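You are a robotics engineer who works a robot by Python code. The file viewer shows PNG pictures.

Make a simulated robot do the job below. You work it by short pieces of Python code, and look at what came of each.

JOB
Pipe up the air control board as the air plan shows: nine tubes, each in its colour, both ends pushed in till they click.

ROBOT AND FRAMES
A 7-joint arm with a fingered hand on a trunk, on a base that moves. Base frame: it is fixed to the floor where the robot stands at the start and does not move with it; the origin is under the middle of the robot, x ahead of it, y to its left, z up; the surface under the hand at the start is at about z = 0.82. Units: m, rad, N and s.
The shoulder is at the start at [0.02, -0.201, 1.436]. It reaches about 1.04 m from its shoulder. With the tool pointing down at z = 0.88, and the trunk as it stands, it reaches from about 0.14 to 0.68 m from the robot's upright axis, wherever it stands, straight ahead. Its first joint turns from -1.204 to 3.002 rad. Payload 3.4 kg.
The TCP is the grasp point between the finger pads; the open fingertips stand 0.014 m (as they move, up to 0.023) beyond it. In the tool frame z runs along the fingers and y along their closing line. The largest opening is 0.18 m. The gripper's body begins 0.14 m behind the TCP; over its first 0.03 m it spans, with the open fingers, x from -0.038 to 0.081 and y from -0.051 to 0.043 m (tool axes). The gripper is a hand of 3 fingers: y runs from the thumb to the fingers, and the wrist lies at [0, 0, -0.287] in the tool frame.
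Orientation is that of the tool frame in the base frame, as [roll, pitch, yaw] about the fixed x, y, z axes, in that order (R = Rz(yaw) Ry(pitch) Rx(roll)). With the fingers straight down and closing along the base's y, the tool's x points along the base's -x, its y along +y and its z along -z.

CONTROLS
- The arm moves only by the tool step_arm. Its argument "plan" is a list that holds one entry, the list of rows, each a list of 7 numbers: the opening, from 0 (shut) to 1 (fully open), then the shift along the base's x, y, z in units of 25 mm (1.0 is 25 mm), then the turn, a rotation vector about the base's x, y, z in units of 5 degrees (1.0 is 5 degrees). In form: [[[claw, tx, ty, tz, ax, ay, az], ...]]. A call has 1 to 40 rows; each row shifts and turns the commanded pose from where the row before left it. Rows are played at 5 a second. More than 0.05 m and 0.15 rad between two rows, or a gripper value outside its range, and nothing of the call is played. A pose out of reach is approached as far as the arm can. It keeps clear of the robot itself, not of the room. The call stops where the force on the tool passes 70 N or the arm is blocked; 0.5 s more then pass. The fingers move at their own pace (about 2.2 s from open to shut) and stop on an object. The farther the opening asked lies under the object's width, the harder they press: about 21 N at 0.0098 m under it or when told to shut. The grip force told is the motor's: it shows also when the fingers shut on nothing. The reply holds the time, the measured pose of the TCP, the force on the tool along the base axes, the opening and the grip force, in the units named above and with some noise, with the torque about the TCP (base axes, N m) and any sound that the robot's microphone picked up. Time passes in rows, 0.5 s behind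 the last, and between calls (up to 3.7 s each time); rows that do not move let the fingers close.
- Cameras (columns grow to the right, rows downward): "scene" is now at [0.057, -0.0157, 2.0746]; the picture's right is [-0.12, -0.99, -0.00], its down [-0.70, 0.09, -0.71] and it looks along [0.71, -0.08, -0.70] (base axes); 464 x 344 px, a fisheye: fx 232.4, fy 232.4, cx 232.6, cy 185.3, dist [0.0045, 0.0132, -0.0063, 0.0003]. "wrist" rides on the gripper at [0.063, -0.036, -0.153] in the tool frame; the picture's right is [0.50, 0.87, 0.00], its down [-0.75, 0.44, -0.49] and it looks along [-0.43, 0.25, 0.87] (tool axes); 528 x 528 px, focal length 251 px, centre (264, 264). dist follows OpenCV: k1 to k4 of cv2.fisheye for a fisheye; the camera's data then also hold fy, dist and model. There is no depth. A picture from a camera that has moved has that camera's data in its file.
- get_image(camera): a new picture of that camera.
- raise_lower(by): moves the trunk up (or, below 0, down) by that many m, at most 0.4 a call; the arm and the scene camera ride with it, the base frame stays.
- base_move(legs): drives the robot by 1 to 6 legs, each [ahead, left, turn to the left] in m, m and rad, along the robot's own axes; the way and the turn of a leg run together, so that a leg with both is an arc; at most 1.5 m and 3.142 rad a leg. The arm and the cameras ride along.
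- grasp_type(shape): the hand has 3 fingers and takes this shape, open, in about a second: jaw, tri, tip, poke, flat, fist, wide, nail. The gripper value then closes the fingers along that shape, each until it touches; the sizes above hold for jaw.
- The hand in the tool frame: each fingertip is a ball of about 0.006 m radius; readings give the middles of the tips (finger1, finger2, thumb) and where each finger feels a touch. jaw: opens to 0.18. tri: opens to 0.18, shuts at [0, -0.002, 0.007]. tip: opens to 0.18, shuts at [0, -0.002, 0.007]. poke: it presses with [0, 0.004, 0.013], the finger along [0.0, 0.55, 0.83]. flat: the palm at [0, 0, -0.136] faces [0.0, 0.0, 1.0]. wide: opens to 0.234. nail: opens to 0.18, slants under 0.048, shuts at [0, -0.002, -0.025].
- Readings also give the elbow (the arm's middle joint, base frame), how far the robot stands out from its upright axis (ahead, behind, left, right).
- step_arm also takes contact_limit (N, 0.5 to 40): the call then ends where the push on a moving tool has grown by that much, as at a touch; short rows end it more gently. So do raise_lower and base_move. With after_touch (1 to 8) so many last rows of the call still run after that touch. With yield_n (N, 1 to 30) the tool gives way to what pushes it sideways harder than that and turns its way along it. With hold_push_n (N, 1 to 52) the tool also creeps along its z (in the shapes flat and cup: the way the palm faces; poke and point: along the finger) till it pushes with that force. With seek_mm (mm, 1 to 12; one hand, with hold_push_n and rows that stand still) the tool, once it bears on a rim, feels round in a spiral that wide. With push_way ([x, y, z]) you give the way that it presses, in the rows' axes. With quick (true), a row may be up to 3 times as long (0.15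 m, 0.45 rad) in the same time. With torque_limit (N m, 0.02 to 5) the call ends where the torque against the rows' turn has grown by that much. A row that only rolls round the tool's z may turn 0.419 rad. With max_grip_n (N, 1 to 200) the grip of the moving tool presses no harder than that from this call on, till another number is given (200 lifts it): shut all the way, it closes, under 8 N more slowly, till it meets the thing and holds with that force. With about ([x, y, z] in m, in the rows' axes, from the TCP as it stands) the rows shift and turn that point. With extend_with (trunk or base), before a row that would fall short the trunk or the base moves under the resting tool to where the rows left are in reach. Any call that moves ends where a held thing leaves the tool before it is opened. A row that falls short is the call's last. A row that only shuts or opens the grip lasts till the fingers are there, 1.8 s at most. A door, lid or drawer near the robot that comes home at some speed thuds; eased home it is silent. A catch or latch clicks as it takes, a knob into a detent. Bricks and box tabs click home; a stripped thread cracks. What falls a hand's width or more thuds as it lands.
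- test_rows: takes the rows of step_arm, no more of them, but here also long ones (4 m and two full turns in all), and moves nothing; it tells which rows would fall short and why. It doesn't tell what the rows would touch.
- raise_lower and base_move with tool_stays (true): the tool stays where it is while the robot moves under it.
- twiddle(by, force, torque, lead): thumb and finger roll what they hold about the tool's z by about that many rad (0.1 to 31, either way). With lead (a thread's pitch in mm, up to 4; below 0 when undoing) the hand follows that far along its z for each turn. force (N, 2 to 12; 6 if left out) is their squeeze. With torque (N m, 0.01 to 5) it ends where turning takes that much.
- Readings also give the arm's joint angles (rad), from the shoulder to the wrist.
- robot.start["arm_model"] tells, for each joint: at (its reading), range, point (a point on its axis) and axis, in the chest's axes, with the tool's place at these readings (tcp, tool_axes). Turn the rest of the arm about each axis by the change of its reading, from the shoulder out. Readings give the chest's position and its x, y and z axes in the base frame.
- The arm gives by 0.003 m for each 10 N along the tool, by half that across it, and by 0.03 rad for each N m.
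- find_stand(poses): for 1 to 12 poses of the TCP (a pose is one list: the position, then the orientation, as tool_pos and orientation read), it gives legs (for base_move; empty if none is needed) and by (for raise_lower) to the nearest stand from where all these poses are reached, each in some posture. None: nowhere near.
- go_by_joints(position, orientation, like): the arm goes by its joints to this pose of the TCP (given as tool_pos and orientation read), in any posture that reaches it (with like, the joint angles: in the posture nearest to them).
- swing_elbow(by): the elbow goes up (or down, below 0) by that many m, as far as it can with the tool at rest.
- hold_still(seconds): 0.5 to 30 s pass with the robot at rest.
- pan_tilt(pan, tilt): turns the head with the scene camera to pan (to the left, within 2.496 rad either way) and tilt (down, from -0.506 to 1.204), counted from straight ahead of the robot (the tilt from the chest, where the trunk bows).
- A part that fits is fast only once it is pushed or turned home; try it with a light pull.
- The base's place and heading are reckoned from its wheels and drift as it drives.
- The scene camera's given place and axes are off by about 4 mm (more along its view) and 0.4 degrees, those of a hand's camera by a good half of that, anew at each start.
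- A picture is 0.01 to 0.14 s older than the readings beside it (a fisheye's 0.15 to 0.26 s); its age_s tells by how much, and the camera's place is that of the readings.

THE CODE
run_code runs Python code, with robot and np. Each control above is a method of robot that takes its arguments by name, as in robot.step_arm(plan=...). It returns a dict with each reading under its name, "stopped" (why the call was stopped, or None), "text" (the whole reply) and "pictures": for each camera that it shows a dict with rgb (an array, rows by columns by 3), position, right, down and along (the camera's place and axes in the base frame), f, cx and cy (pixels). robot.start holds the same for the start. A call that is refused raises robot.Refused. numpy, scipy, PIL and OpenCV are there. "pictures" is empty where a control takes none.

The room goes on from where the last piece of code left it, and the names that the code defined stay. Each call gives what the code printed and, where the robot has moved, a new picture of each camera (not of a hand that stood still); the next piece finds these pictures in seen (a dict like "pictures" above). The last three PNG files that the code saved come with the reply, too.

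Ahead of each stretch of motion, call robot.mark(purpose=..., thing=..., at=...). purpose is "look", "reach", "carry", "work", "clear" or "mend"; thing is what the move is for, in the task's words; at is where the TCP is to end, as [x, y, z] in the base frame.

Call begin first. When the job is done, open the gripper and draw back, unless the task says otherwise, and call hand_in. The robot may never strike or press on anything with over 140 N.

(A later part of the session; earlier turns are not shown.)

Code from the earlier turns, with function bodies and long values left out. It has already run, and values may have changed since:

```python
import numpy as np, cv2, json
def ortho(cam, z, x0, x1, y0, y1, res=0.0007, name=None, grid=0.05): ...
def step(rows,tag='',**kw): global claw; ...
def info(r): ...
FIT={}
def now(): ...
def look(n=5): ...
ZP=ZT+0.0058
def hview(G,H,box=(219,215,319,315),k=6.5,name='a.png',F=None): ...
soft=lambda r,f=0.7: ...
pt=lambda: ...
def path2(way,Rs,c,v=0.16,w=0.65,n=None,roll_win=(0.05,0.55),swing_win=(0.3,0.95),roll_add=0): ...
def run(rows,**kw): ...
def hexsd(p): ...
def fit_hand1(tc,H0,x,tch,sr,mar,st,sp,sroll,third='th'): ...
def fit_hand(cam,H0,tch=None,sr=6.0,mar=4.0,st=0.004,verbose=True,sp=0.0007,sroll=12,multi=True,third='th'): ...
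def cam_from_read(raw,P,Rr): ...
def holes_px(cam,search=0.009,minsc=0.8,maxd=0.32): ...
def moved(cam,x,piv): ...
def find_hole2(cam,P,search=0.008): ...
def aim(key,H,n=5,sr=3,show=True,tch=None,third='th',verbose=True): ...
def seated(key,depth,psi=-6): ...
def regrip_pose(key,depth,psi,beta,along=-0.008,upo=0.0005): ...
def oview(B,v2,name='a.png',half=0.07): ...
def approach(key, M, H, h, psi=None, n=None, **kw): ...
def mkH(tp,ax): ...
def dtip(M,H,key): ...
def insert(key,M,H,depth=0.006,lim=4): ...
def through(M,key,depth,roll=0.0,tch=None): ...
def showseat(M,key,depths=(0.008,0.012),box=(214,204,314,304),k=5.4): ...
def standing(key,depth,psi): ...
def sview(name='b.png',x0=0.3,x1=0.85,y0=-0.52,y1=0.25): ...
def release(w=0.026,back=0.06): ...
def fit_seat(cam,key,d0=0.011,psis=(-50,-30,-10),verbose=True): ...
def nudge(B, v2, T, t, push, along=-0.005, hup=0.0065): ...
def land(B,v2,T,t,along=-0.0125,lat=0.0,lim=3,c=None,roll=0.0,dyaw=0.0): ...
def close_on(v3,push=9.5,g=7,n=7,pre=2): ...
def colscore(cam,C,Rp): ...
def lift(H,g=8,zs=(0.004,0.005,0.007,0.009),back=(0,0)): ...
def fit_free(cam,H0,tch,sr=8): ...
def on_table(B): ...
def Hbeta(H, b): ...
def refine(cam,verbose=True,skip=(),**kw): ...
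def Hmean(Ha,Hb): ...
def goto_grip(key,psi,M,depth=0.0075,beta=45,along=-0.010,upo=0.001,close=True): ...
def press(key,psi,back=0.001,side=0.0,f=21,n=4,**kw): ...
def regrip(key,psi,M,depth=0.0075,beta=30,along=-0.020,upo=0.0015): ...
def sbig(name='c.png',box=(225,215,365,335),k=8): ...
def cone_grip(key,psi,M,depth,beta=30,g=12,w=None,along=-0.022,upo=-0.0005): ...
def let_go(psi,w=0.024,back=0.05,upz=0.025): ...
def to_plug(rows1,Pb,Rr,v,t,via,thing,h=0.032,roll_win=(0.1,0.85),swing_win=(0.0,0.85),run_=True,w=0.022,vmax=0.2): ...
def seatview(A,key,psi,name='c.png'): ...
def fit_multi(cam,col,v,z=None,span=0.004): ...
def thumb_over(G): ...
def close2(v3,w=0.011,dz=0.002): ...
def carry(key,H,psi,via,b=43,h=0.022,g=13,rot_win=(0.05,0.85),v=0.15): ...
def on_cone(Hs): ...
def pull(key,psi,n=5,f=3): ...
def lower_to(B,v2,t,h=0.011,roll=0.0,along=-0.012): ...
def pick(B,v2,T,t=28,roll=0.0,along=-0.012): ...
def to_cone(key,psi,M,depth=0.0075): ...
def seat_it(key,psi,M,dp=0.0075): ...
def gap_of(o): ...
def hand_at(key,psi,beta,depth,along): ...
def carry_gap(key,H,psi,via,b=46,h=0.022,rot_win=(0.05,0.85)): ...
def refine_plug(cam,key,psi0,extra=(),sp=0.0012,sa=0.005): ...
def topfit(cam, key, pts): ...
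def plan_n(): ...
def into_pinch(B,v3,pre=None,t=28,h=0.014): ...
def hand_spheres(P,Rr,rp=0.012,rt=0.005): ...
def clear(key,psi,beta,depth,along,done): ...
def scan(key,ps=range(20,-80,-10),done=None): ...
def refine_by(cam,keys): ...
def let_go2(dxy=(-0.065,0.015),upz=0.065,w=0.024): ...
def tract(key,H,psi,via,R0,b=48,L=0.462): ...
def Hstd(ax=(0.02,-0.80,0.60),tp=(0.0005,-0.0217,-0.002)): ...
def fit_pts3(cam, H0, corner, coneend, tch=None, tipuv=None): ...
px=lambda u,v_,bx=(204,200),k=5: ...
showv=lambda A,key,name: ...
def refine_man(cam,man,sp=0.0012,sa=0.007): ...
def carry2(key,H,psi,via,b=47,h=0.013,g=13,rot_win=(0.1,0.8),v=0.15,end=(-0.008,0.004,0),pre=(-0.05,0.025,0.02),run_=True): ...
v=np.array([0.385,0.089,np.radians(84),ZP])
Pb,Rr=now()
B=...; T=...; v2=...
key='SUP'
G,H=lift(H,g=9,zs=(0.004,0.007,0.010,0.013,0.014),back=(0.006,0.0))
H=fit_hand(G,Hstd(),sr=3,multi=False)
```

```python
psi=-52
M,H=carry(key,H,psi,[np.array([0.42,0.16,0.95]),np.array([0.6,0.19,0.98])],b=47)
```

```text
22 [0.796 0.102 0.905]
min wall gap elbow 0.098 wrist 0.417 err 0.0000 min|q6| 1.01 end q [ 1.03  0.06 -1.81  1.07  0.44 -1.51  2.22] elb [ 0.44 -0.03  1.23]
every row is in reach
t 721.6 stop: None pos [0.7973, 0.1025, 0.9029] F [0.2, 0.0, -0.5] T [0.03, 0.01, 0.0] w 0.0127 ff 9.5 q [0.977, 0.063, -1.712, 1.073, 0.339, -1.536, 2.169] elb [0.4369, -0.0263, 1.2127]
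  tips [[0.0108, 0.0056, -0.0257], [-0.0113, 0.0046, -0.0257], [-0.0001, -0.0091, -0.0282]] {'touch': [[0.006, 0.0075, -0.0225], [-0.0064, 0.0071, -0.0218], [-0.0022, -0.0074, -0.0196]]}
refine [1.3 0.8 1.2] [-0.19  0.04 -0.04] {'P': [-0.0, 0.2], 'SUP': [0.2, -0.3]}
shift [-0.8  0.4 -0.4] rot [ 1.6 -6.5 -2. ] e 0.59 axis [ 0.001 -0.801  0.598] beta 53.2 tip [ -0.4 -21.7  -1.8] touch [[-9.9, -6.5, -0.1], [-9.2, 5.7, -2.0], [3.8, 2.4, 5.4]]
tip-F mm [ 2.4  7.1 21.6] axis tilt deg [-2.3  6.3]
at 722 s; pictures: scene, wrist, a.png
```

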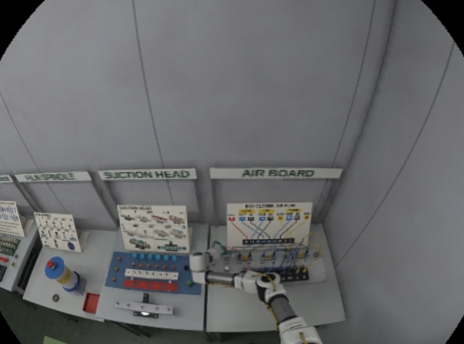

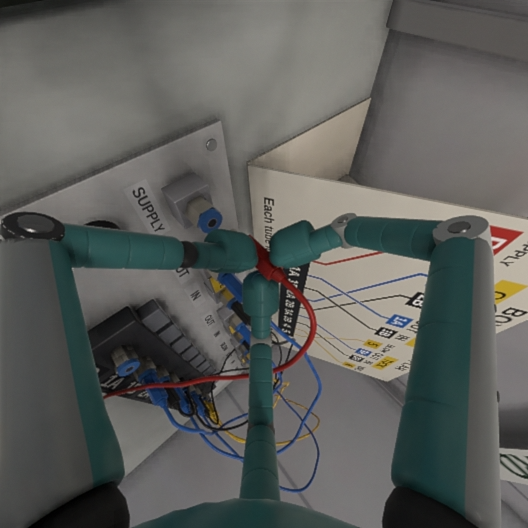

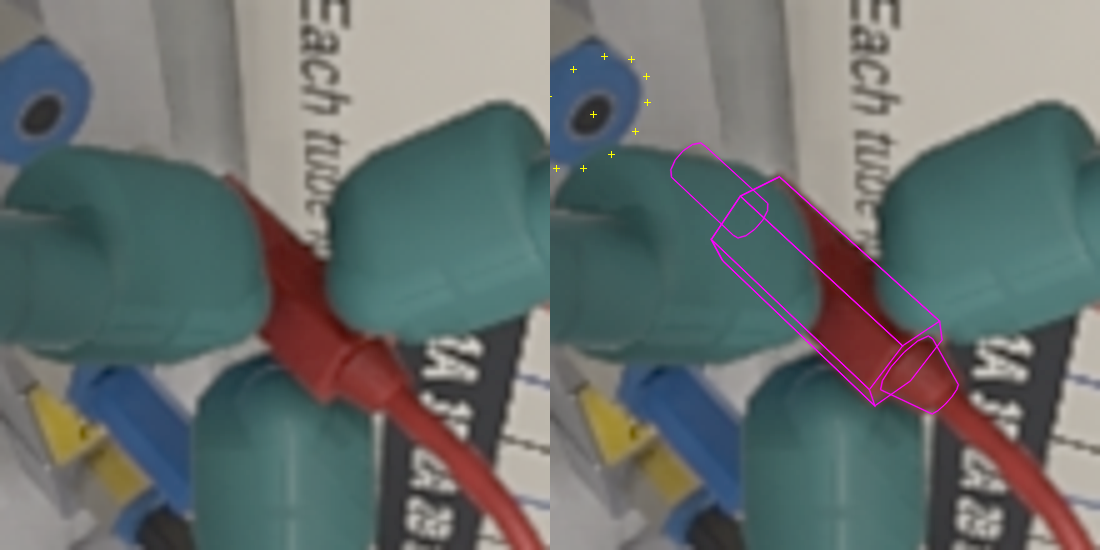

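```python
r=approach(key,M,H,0.004); H_=H; M,H,F,d=aim(key,H,sr=2,n=8); dtip(M,H_,key)
```

```text
t 722.9 stop: None pos [0.7934, 0.0977, 0.8872] F [-0.6, -0.2, -0.6] T [-0.01, -0.01, 0.01] w 0.0117 ff 9.8 q [0.939, -0.01, -1.787, 0.934, 0.279, -1.539, 2.192] elb [0.4259, -0.0011, 1.2026]
  tips [[0.0111, 0.0045, -0.0276], [-0.01, 0.0038, -0.026], [-0.0002, -0.0076, -0.0284]] {'touch': [[0.0068, 0.0059, -0.0238], [-0.0053, 0.0044, -0.0229], [-0.0018, -0.0078, -0.0206]]}
refine [-0.3  0.1  0.1] [-0.01  0.05 -0.08] {'P': [-0.0, 0.0]}
shift [ 0.7 -1.2  0.7] rot [-2.1  5.6 -2.2] e 0.66 axis [ 0.029 -0.736  0.676] beta 47.5 tip [  1.5 -21.    0.2] touch [[-10.0, -6.3, 0.0], [-8.6, 5.8, -0.7], [2.1, 3.2, 6.2]]
tip-F mm [ 0.8 -2.5  2.8] axis tilt deg [ 5.4 -3. ]
tip-F mm [-2.1 -2.3  3.4] tilt [0.2 0.1]
at 723 s; pictures: scene, wrist, a.png
```

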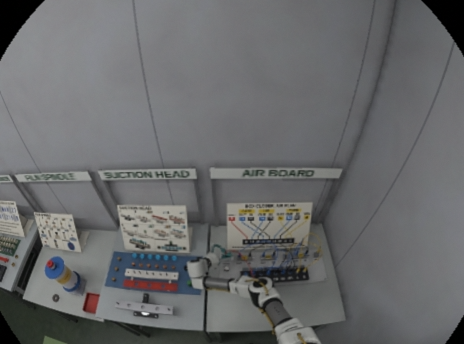

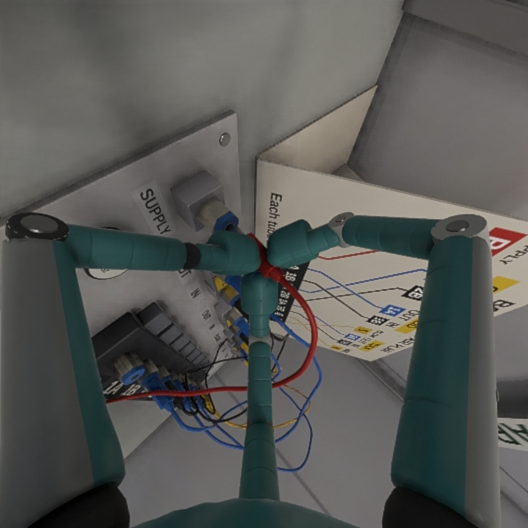

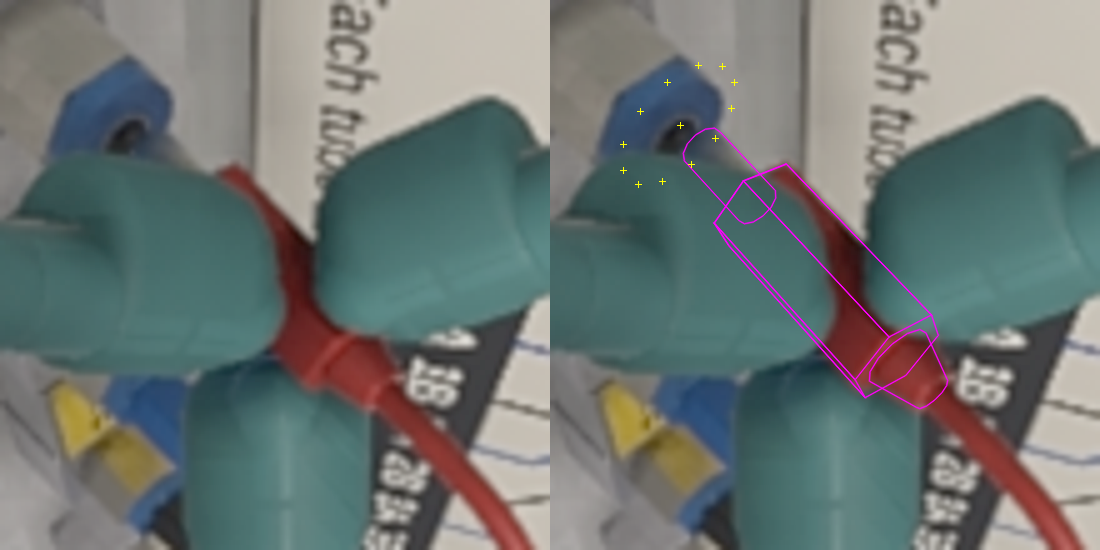

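```python
M1=refine_man(M,{key:px(127,136)}); dtip(M1,H,key); dtip(M1,H_,key)
hview(M1,H,box=(214,210,294,290),k=7,F=FIT[key])
```

```text
refine [0.9 1.4 0.2] [-0.02  0.14 -0.05] {'P': [-0.0, 0.2], 'SUP': [0.1, -0.4]}
tip-F mm [ 1.4 -1.2  2.9] tilt [ 5.2 -3. ]
tip-F mm [-1.4 -1.   3.5] tilt [0.1 0.1]
at 723 s; pictures: a.png
```

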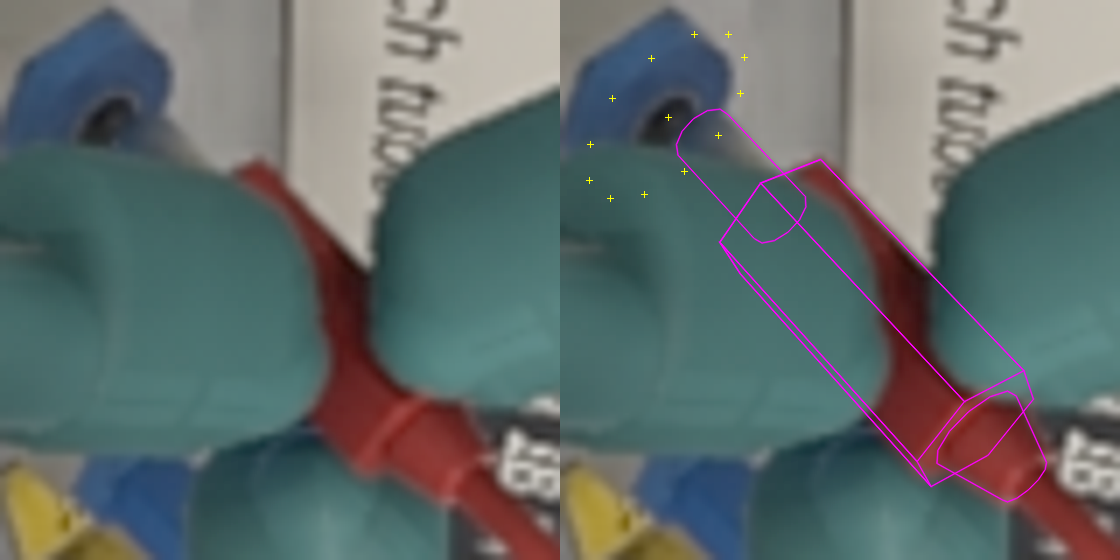

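```python
Hm=H
r=approach(key,M1,Hm,0.003,n=2); H_=Hm; M,H,F,d=aim(key,Hm,sr=2,n=8); dtip(M,H_,key)
```

```text
t 724.0 stop: None pos [0.7925, 0.0979, 0.8853] F [-0.5, 0.0, -0.9] T [0.03, -0.02, 0.01] w 0.0112 ff 9.9 q [0.958, 0.012, -1.726, 0.969, 0.356, -1.525, 2.11] elb [0.4304, -0.0067, 1.2067]
  tips [[0.0105, 0.0048, -0.0255], [-0.01, 0.0038, -0.026], [-0.0002, -0.0076, -0.0284]] {'touch': [[0.0057, 0.0062, -0.0239], [-0.0057, 0.0057, -0.0227], [-0.0021, -0.0061, -0.0206]]}
refine [ 0.1  0.  -0.2] [ 0.05 -0.04  0.01] {'P': [-0.0, -0.0]}
shift [ 0.1 -0.  -1.2] rot [ 1.6  1.  -1. ] e 0.61 axis [ 0.045 -0.723  0.689] beta 46.4 tip [  1.8 -19.9   1.5] touch [[-10.3, -5.4, 1.0], [-9.6, 5.9, -0.8], [0.5, 3.5, 6.1]]
tip-F mm [ 0.6 -2.2  2.6] axis tilt deg [ 1.4 -0.2]
tip-F mm [-0.9 -1.2  2.7] tilt [-0.  -0.1]
at 724 s; pictures: scene, wrist, a.png
```

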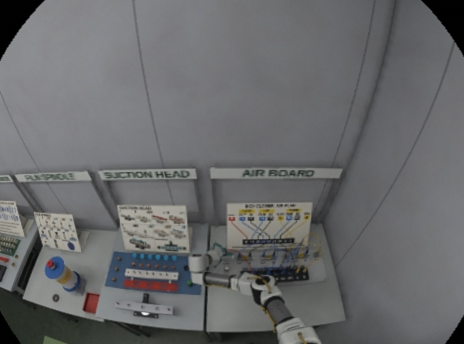

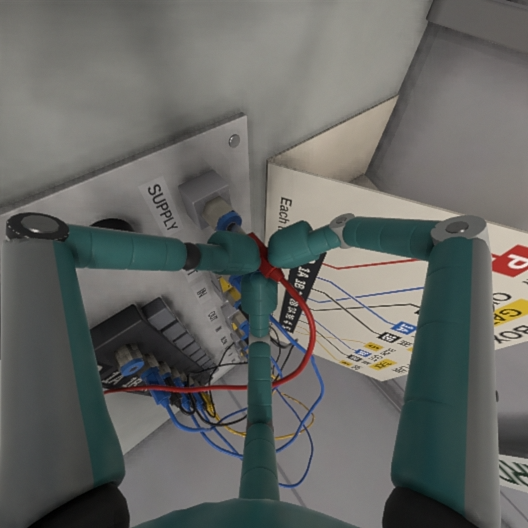

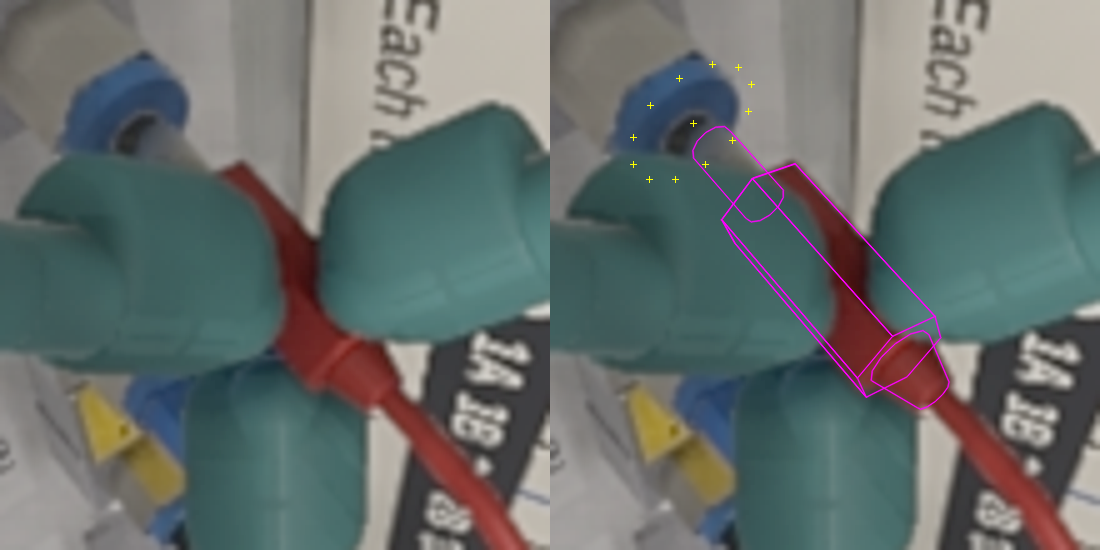

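```python
M1=refine_man(M,{key:px(139,134)}); Hm=Hmean(H,H_); dtip(M1,H,key); dtip(M1,H_,key)
H=Hm; M,d=insert(key,M1,H,depth=0.0115,lim=8.5)
```

```text
refine [1.  1.4 0.2] [-0.02  0.12 -0.06] {'P': [-0.0, 0.2], 'SUP': [0.1, -0.4]}
tip-F mm [ 1.3 -0.9  2.8] tilt [ 1.3 -0.2]
tip-F mm [-0.1  0.1  2.9] tilt [-0.2 -0.1]
tip-F mm [ 0.6 -0.4  2.8] tilt [ 0.5 -0.2]
t 726.0 stop: None pos [0.793, 0.0993, 0.8748] F [0.5, -0.4, 6.3] T [0.07, 0.04, 0.0] w 0.0113 ff 13.5 q [0.944, -0.009, -1.733, 0.918, 0.349, -1.496, 2.114] elb [0.4285, 0.0013, 1.2029]
  tips [[0.0098, 0.0056, -0.0273], [-0.0105, 0.0041, -0.0269], [-0.0005, -0.0059, -0.0302]] {'touch': [[0.0055, 0.0065, -0.023], [-0.0067, 0.0054, -0.0213], [-0.0018, -0.004, -0.0217]]}
refine [ 0.2  0.  -0.2] [ 0.07 -0.07  0.05] {'P': [-0.0, -0.0]}
tip-F mm [-0.3 -0.7 -7.5] tilt [ 0.9 -0.1]
at 726 s; pictures: scene, wrist, a.png
```

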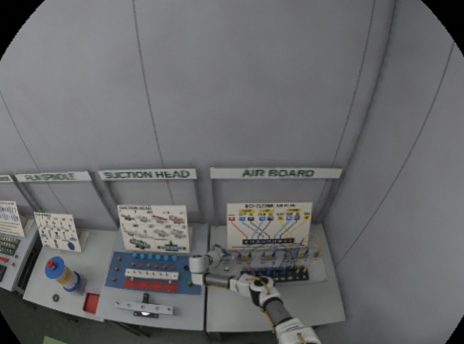

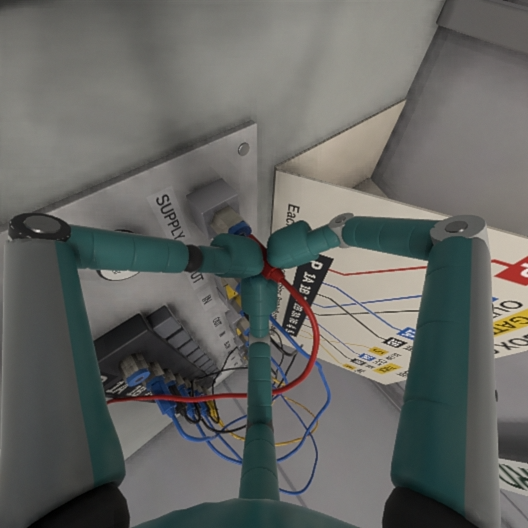

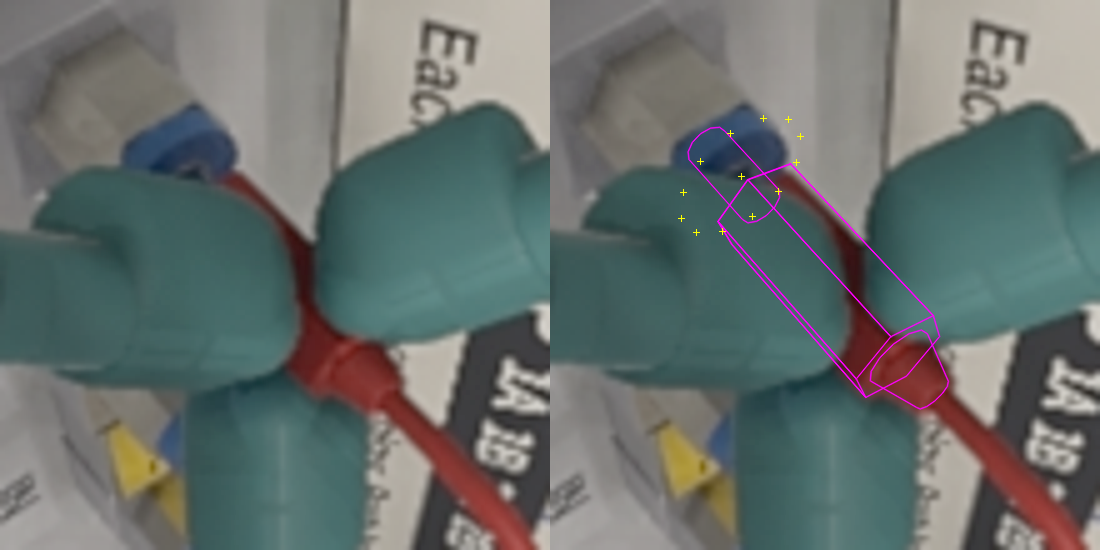

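```python
FIT_SUP0=FIT['SUP'].copy(); FIT['SUP']=FIT['SUP']-np.array([0.0007,0.0012,0.0001])
M,dp=to_cone(key,psi,M); print(dp)
```

```text
min wall gap elbow 0.429 wrist 0.697 err 0.0001 min|q6| 1.47 end q [ 1.    0.06 -1.52  1.    0.58 -1.47  2.  ] elb [ 0.44 -0.03  1.23]
t 727.8 stop: None pos [0.7878, 0.1014, 0.8847] F [-1.2, 0.2, 0.6] T [0.02, 0.0, 0.01] w 0.0173 ff 0.0 q [0.997, 0.075, -1.538, 1.035, 0.588, -1.491, 2.021] elb [0.4435, -0.0307, 1.2251]
  tips [[0.0132, 0.0084, -0.0247], [-0.0128, 0.0064, -0.0252], [-0.0001, -0.0152, -0.0243]] {}
refine [-0.3  0.4 -0.4] [ 0.2  -0.02 -0.17] {'P': [-0.1, -0.0]}
tips in plug frame [[-24.3, -11.7, -2.4], [-23.8, 14.3, -0.3], [-12.4, 1.5, 18.0]]
  touches in plug frame []
left [ 1.1  1.  -0.9]
SUP depth 4.7 mm psi -44 tilt [-2.1 -1.3] e 0.45
0.004733297780141852
at 728 s; pictures: scene, wrist, a.png
```

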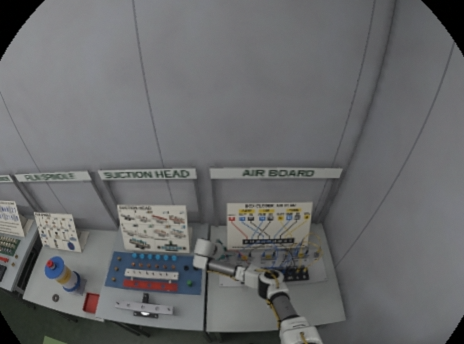

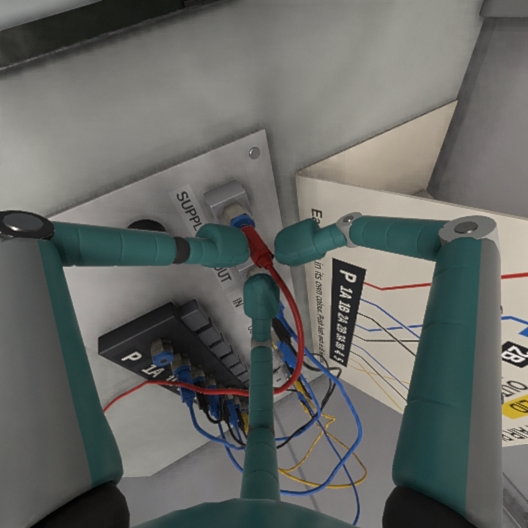

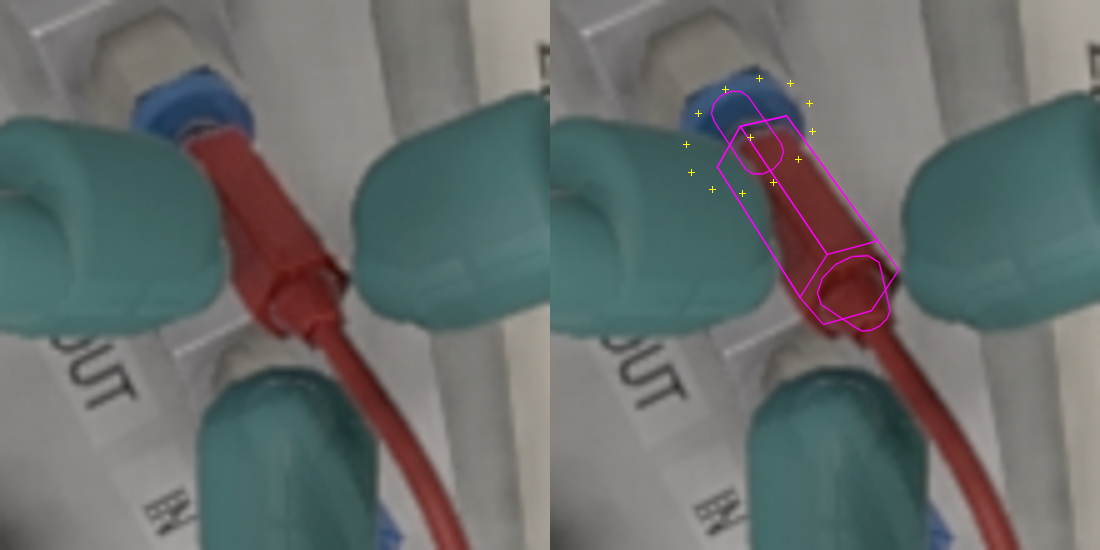

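```python
M,heard=seat_it(key,psi,M,dp=0.0064); print(heard)
```

```text
t 729.4 stop: None pos [0.7891, 0.1027, 0.8841] F [-1.3, 0.6, 1.6] T [0.01, 0.02, 0.02] w 0.0018 ff 7.7 q [0.997, 0.07, -1.545, 1.025, 0.581, -1.491, 2.025] elb [0.4436, -0.0284, 1.2203]
  tips [[0.0083, 0.0052, -0.024], [-0.0082, 0.0045, -0.023], [0.0, -0.0058, -0.0258]] {'mean force': [-0.7, -0.01, 1.31], 'touch': [[0.0019, 0.0061, -0.0188], [-0.0031, 0.0071, -0.0194], [0.0021, -0.004, -0.0179]]}
refine [-0.   0.1 -0.2] [ 0.08 -0.03 -0.03] {'P': [-0.0, -0.0]}
tips in plug frame [[-20.8, -8.2, 0.8], [-19.7, 8.3, 0.8], [-16.9, 0.1, 11.2]]
  touches in plug frame [[-16.8, -1.8, -2.6], [-17.8, 3.2, -3.2], [-10.9, -1.9, 5.6]]
finger sep 16.5 along -20.2 ok True
pair lateral 0.1 up 0.8
t 730.9 stop: None pos [0.7889, 0.1041, 0.8754] F [-2.1, -1.2, 18.1] T [0.1, 0.03, 0.03] w 0.0041 ff 11.6 q [0.986, 0.052, -1.55, 0.984, 0.567, -1.459, 2.018] elb [0.4423, -0.0258, 1.2201]
  tips [[0.009, 0.0054, -0.0248], [-0.0079, 0.0062, -0.0248], [-0.0004, -0.0029, -0.0277]] {'mean force': [-1.72, -0.75, 12.58], 'touch': [[0.0022, 0.0064, -0.0203], [-0.0042, 0.006, -0.0201], [-0.0006, -0.0017, -0.0212]], 'heard': 'snap'}
side force along heading -0.5, across -1.8
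refine [-0.5  0.3 -0.1] [ 0.07  0.07 -0.17] {'P': [-0.1, 0.0]}
tips in plug frame [[-19.1, -9.4, 1.0], [-19.5, 7.5, 0.2], [-17.4, 0.0, 9.6]]
  touches in plug frame [[-15.7, -2.6, -2.2], [-15.3, 3.8, -1.9], [-12.4, 0.2, 5.3]]
snap
at 731 s; pictures: scene, wrist, a.png
```

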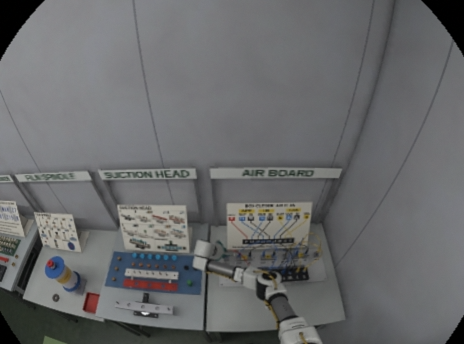

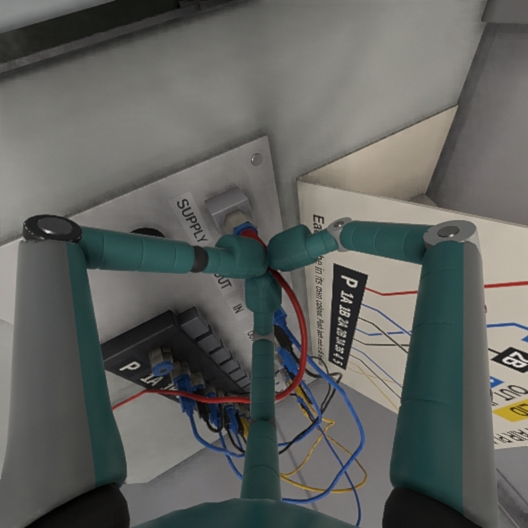

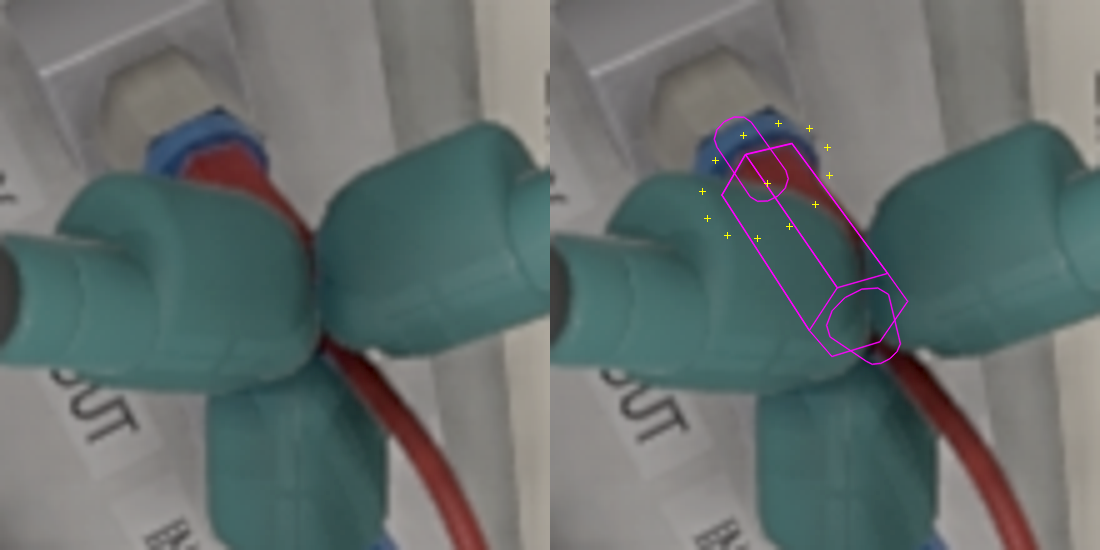

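```python
M,Hs=pull(key,psi,n=4)
rows1,Pb,Rr=let_go(psi,back=0.06,upz=0.05); r=step(rows1); info(r)
A=refine(look(6),minsc=0.7); showv(A,key,'c.png'); S=sview(x0=0.3,x1=0.85,y0=-0.4,y1=0.25)
```

```text
t 732.3 stop: None pos [0.7895, 0.104, 0.8847] F [0.6, -1.4, -0.8] T [-0.03, -0.03, 0.01] w 0.0001 ff 5.3 q [0.99, 0.073, -1.532, 1.037, 0.565, -1.494, 2.018] elb [0.4438, -0.0295, 1.2236]
  tips [[0.0056, 0.0021, -0.0243], [-0.0076, 0.0018, -0.0248], [-0.0002, -0.0032, -0.0267]] {'mean force': [-0.66, -1.09, 4.27]}
refine [-0.3  0.4 -0.3] [ 0.16 -0.01 -0.14] {'P': [-0.1, -0.0]}
tips in plug frame [[-25.1, -5.5, 3.0], [-25.4, 7.8, 3.5], [-24.5, 0.4, 8.8]]
  touches in plug frame []
t 734.3 stop: None pos [0.7544, 0.1511, 0.937] F [-0.5, -0.4, -0.6] T [0.05, -0.01, -0.01] w 0.0241 ff 0.1 q [1.005, 0.061, -1.499, 1.223, 0.565, -1.684, 2.093] elb [0.4452, -0.0261, 1.2291]
  tips [[0.0162, 0.0091, -0.0249], [-0.0157, 0.0086, -0.0256], [-0.0005, -0.0179, -0.0252]] {}
refine [0. 0. 0.] [0. 0. 0.] {}
at 734 s; pictures: scene, wrist, a.png, c.png, b.png
```

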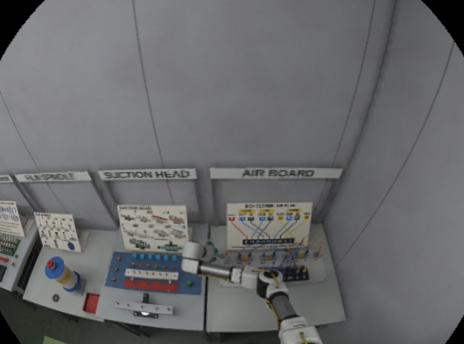

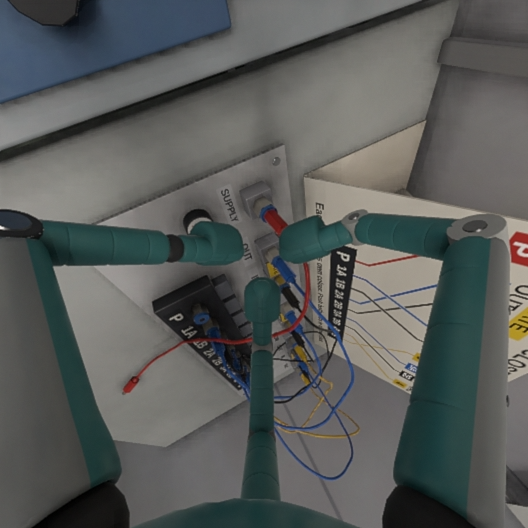

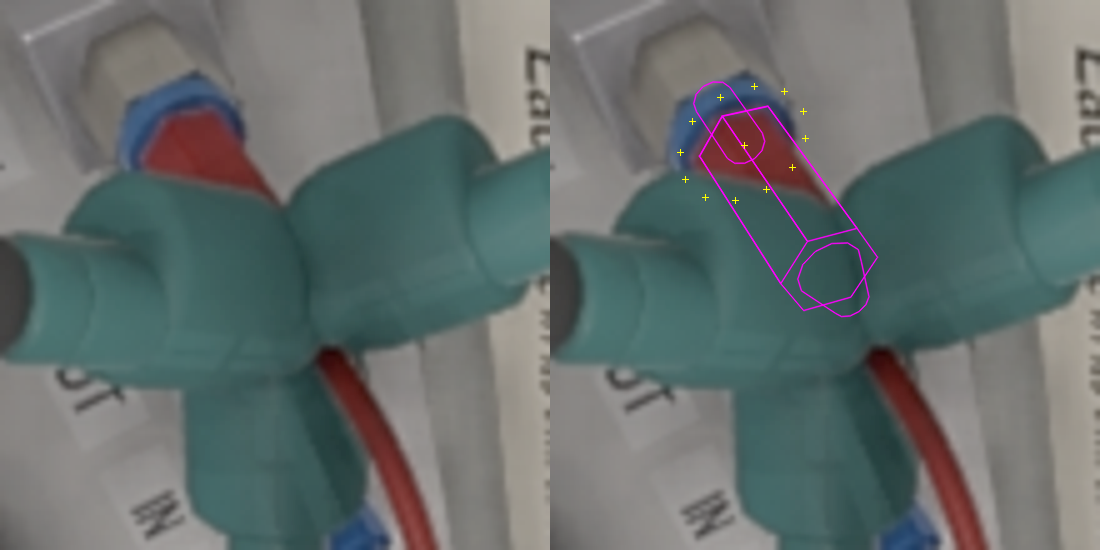

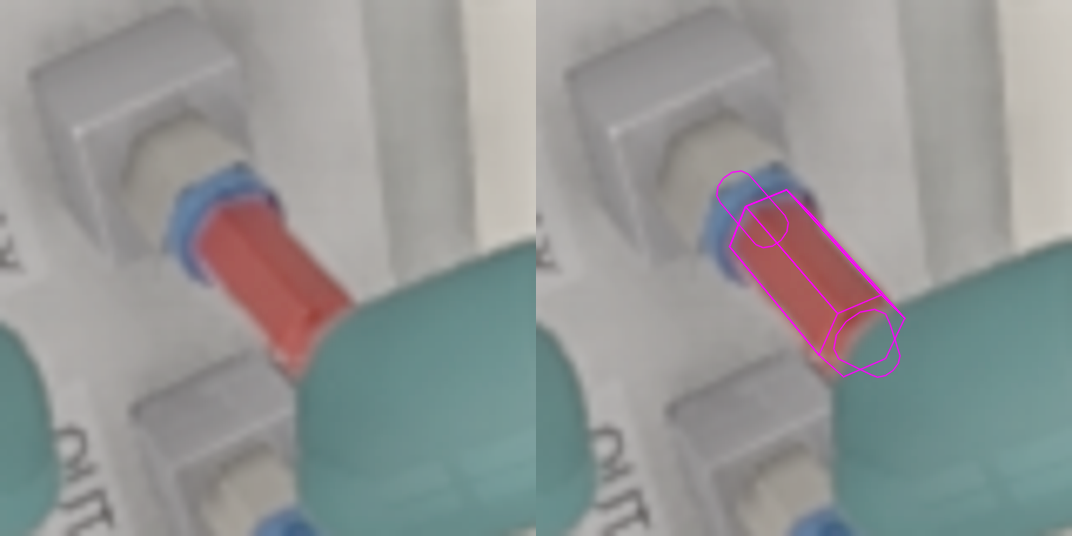

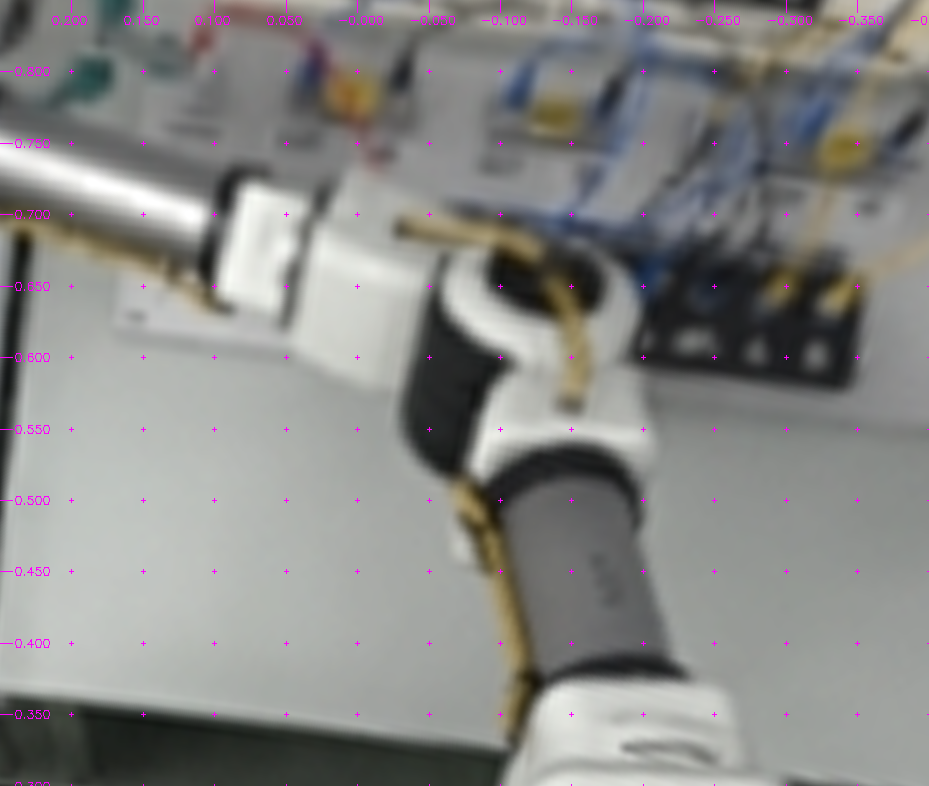

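```python
ortho(A,ZP,0.40,0.68,-0.25,0.05,0.0003,'b.png')
```

```text
at 734 s; pictures: b.png
```

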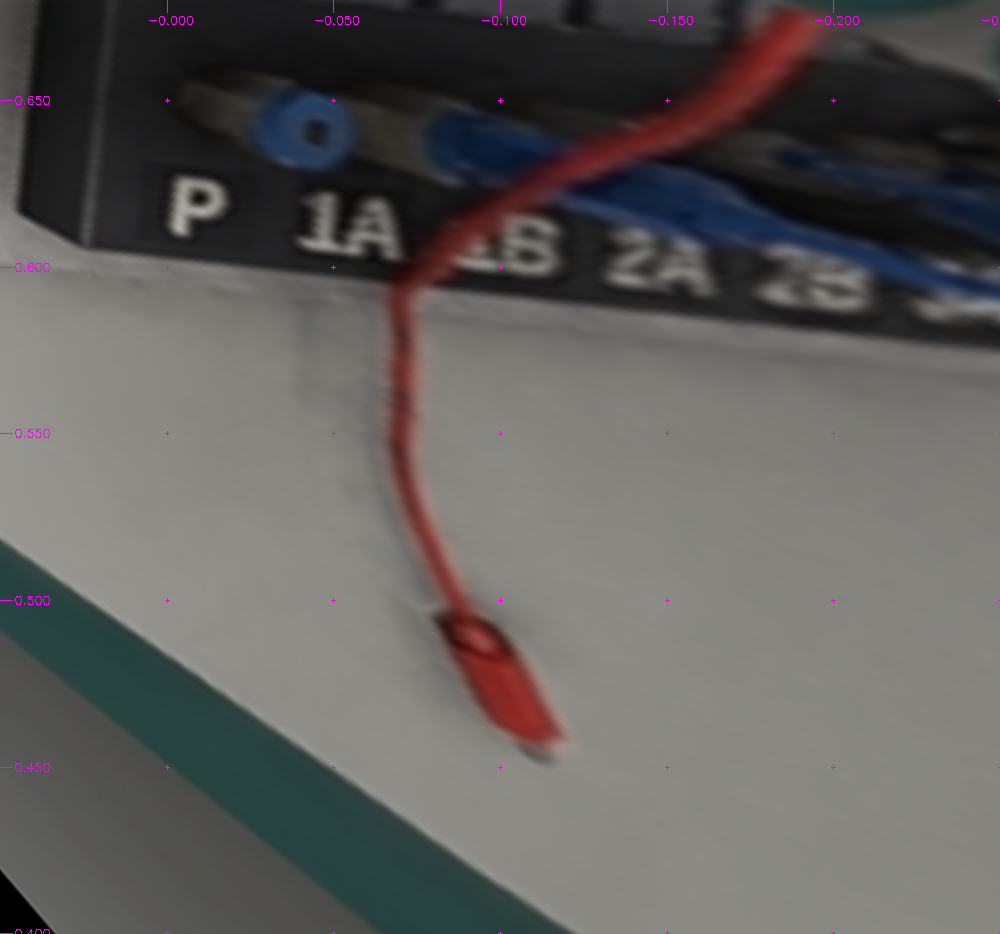

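```python
FIT['SUP']=FIT_SUP0.copy()
Pb,Rr=now(); v=np.array([0.476,-0.100,np.radians(-153),ZP])
via=[np.array([0.62,0.17,0.99]),np.array([0.47,0.02,0.98])]
A,B,v2,T=to_plug([],Pb,Rr,v,28,via,'red tube, second plug',roll_win=(0.15,0.85),swing_win=(0.15,0.85),run_=False)
```

```text
0 21
min wall gap elbow 0.165 wrist 0.429 err 0.0002 min|q6| 1.69 end q [ 0.83  0.76 -1.46  1.72  1.22 -1.69  0.53] elb [ 0.34 -0.28  1.23]
every row is in reach
at 734 s; pictures: scene, wrist
```

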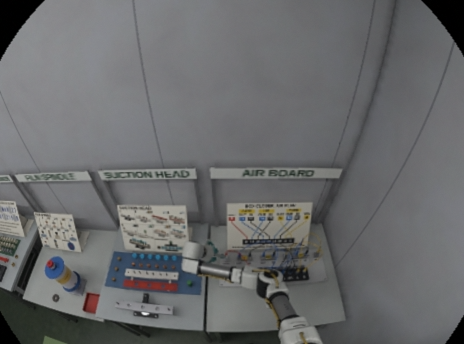

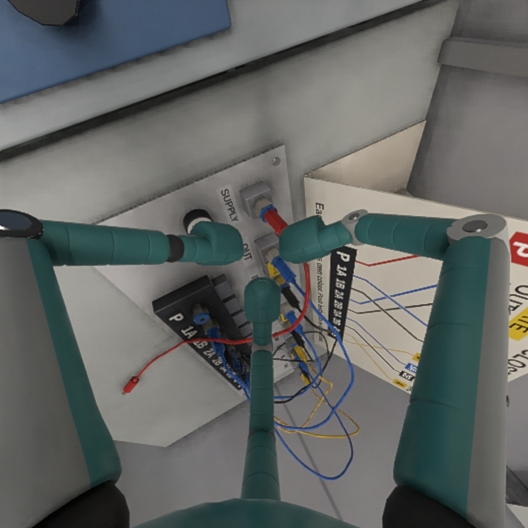

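```python
A,B,v2,T=to_plug([],Pb,Rr,v,28,via,'red tube, second plug',roll_win=(0.15,0.85),swing_win=(0.15,0.85))
```

```text
0 21
min wall gap elbow 0.165 wrist 0.429 err 0.0002 min|q6| 1.69 end q [ 0.83  0.76 -1.46  1.72  1.22 -1.69  0.53] elb [ 0.34 -0.28  1.23]
every row is in reach
t 738.9 stop: None pos [0.4676, -0.1043, 0.839] F [1.2, 0.9, 0.4] T [0.02, 0.04, 0.02] w 0.0226 ff 0.0 q [1.033, 0.77, -1.742, 1.759, 1.335, -1.538, 0.602] elb [0.3724, -0.2788, 1.2798]
  tips [[0.0153, 0.0087, -0.0244], [-0.0149, 0.0081, -0.0249], [-0.0005, -0.0179, -0.0252]] {}
plug [ 0.4799 -0.0953] -151.5 e 0.73 tips(al,lat,up) mm [[-5.3, -13.5, 31.2], [-4.3, 16.7, 32.1], [18.2, 1.7, 44.5]]
at 739 s; pictures: scene, wrist, b.png, a.png
```

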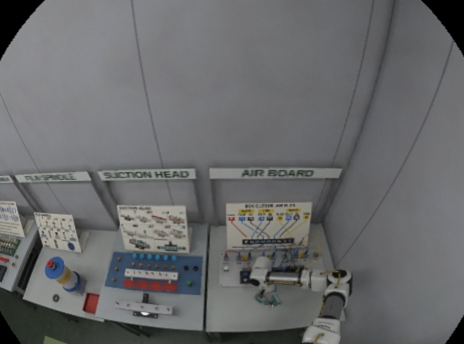

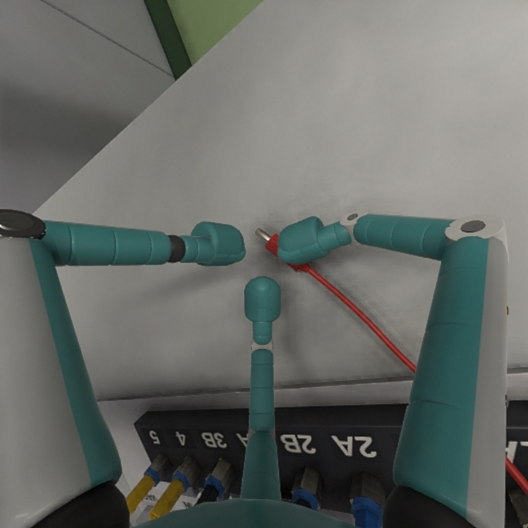

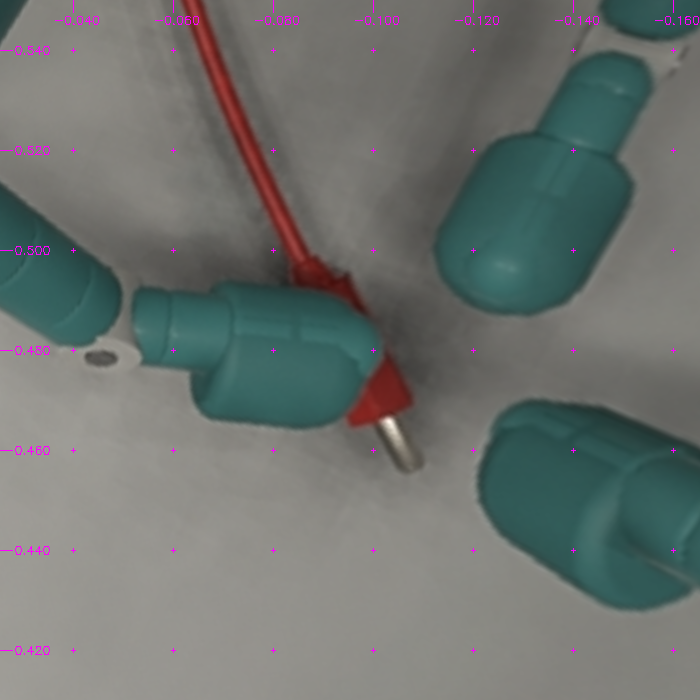

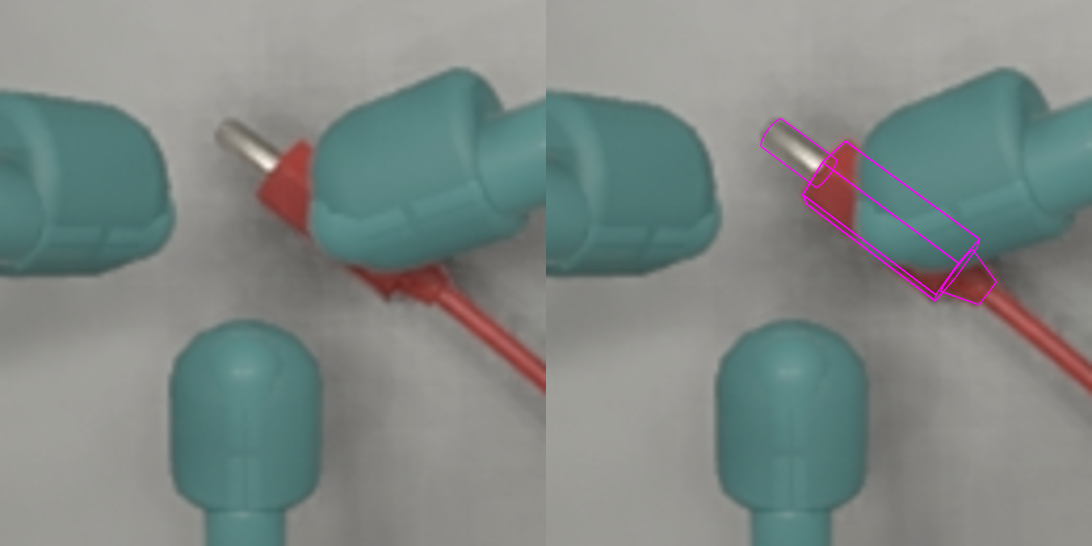

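```python
G,H,v4,T4=pick(B,v2,T,28)
print(thumb_over(G), H)
```

```text
t 741.7 stop: stopped in row 12: the force on the tool changed by as much as was asked; the commanded pose now lies on the row's line, as far along as the tool got pos [0.4731, -0.1001, 0.811] F [0.3, 0.4, 2.9] T [0.06, -0.06, 0.0] w 0.0225 ff 0.1 q [0.995, 0.717, -1.749, 1.67, 1.307, -1.503, 0.56] elb [0.3741, -0.2595, 1.2606]
  tips [[0.0153, 0.0087, -0.0244], [-0.0149, 0.0081, -0.0249], [-0.0005, -0.0179, -0.0252]] {'touch': [[0.0203, 0.0159, -0.0198], [-0.0202, 0.0154, -0.0208], None], 'stopped in row 12': "the force on the tool changed by as much as was asked; the commanded pose now lies on the row's line, as far along as the tool got"}
plug [ 0.4789 -0.0954] -152.5 e 0.65 tips(al,lat,up) mm [[-11.9, -16.0, 2.8], [-11.9, 14.2, 3.6], [11.1, -0.0, 16.0]]
dz -1.8
plug [ 0.4789 -0.0944] -152.4 e 0.65 tips(al,lat,up) mm [[-11.5, -15.2, 1.1], [-11.4, 15.0, 1.8], [11.5, 0.8, 14.2]]
t 742.9 stop: None pos [0.4729, -0.0994, 0.8097] F [0.3, -0.6, 6.4] T [-0.01, 0.04, -0.02] w 0.0155 ff 8.9 q [0.995, 0.712, -1.749, 1.663, 1.309, -1.503, 0.559] elb [0.3779, -0.2639, 1.2614]
  tips [[0.0114, 0.0044, -0.026], [-0.0119, 0.0046, -0.0249], [-0.0002, -0.0129, -0.0271]] {'mean force': [0.04, -1.14, 7.62], 'touch': [[0.0057, 0.0074, -0.0214], [-0.0054, 0.0059, -0.0207], [0.0002, -0.0106, -0.02]]}
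  tips [[-8.4, -13.4, 4.7], [-8.2, 9.9, 3.6], [6.3, -1.7, 13.8]] touch [[-8.9, -7.7, -0.8], [-7.3, 3.4, -0.7], [7.6, -2.1, 6.4]]
thumb touch above fingers mm [7.2 7.1]
thumb touch above fingers mm [7.2 7.1]
[7.19436211 7.11456215] (array([-0.0019589 , -0.00087648, -0.01790835]), array([[ 7.43869812e-03, -9.99972247e-01,  4.12006685e-04],
       [-8.83424102e-01, -6.76474841e-03, -4.68525445e-01],
       [ 4.68515230e-01,  3.12124325e-03, -8.83449906e-01]]))
at 743 s; pictures: scene, wrist, a.png
```

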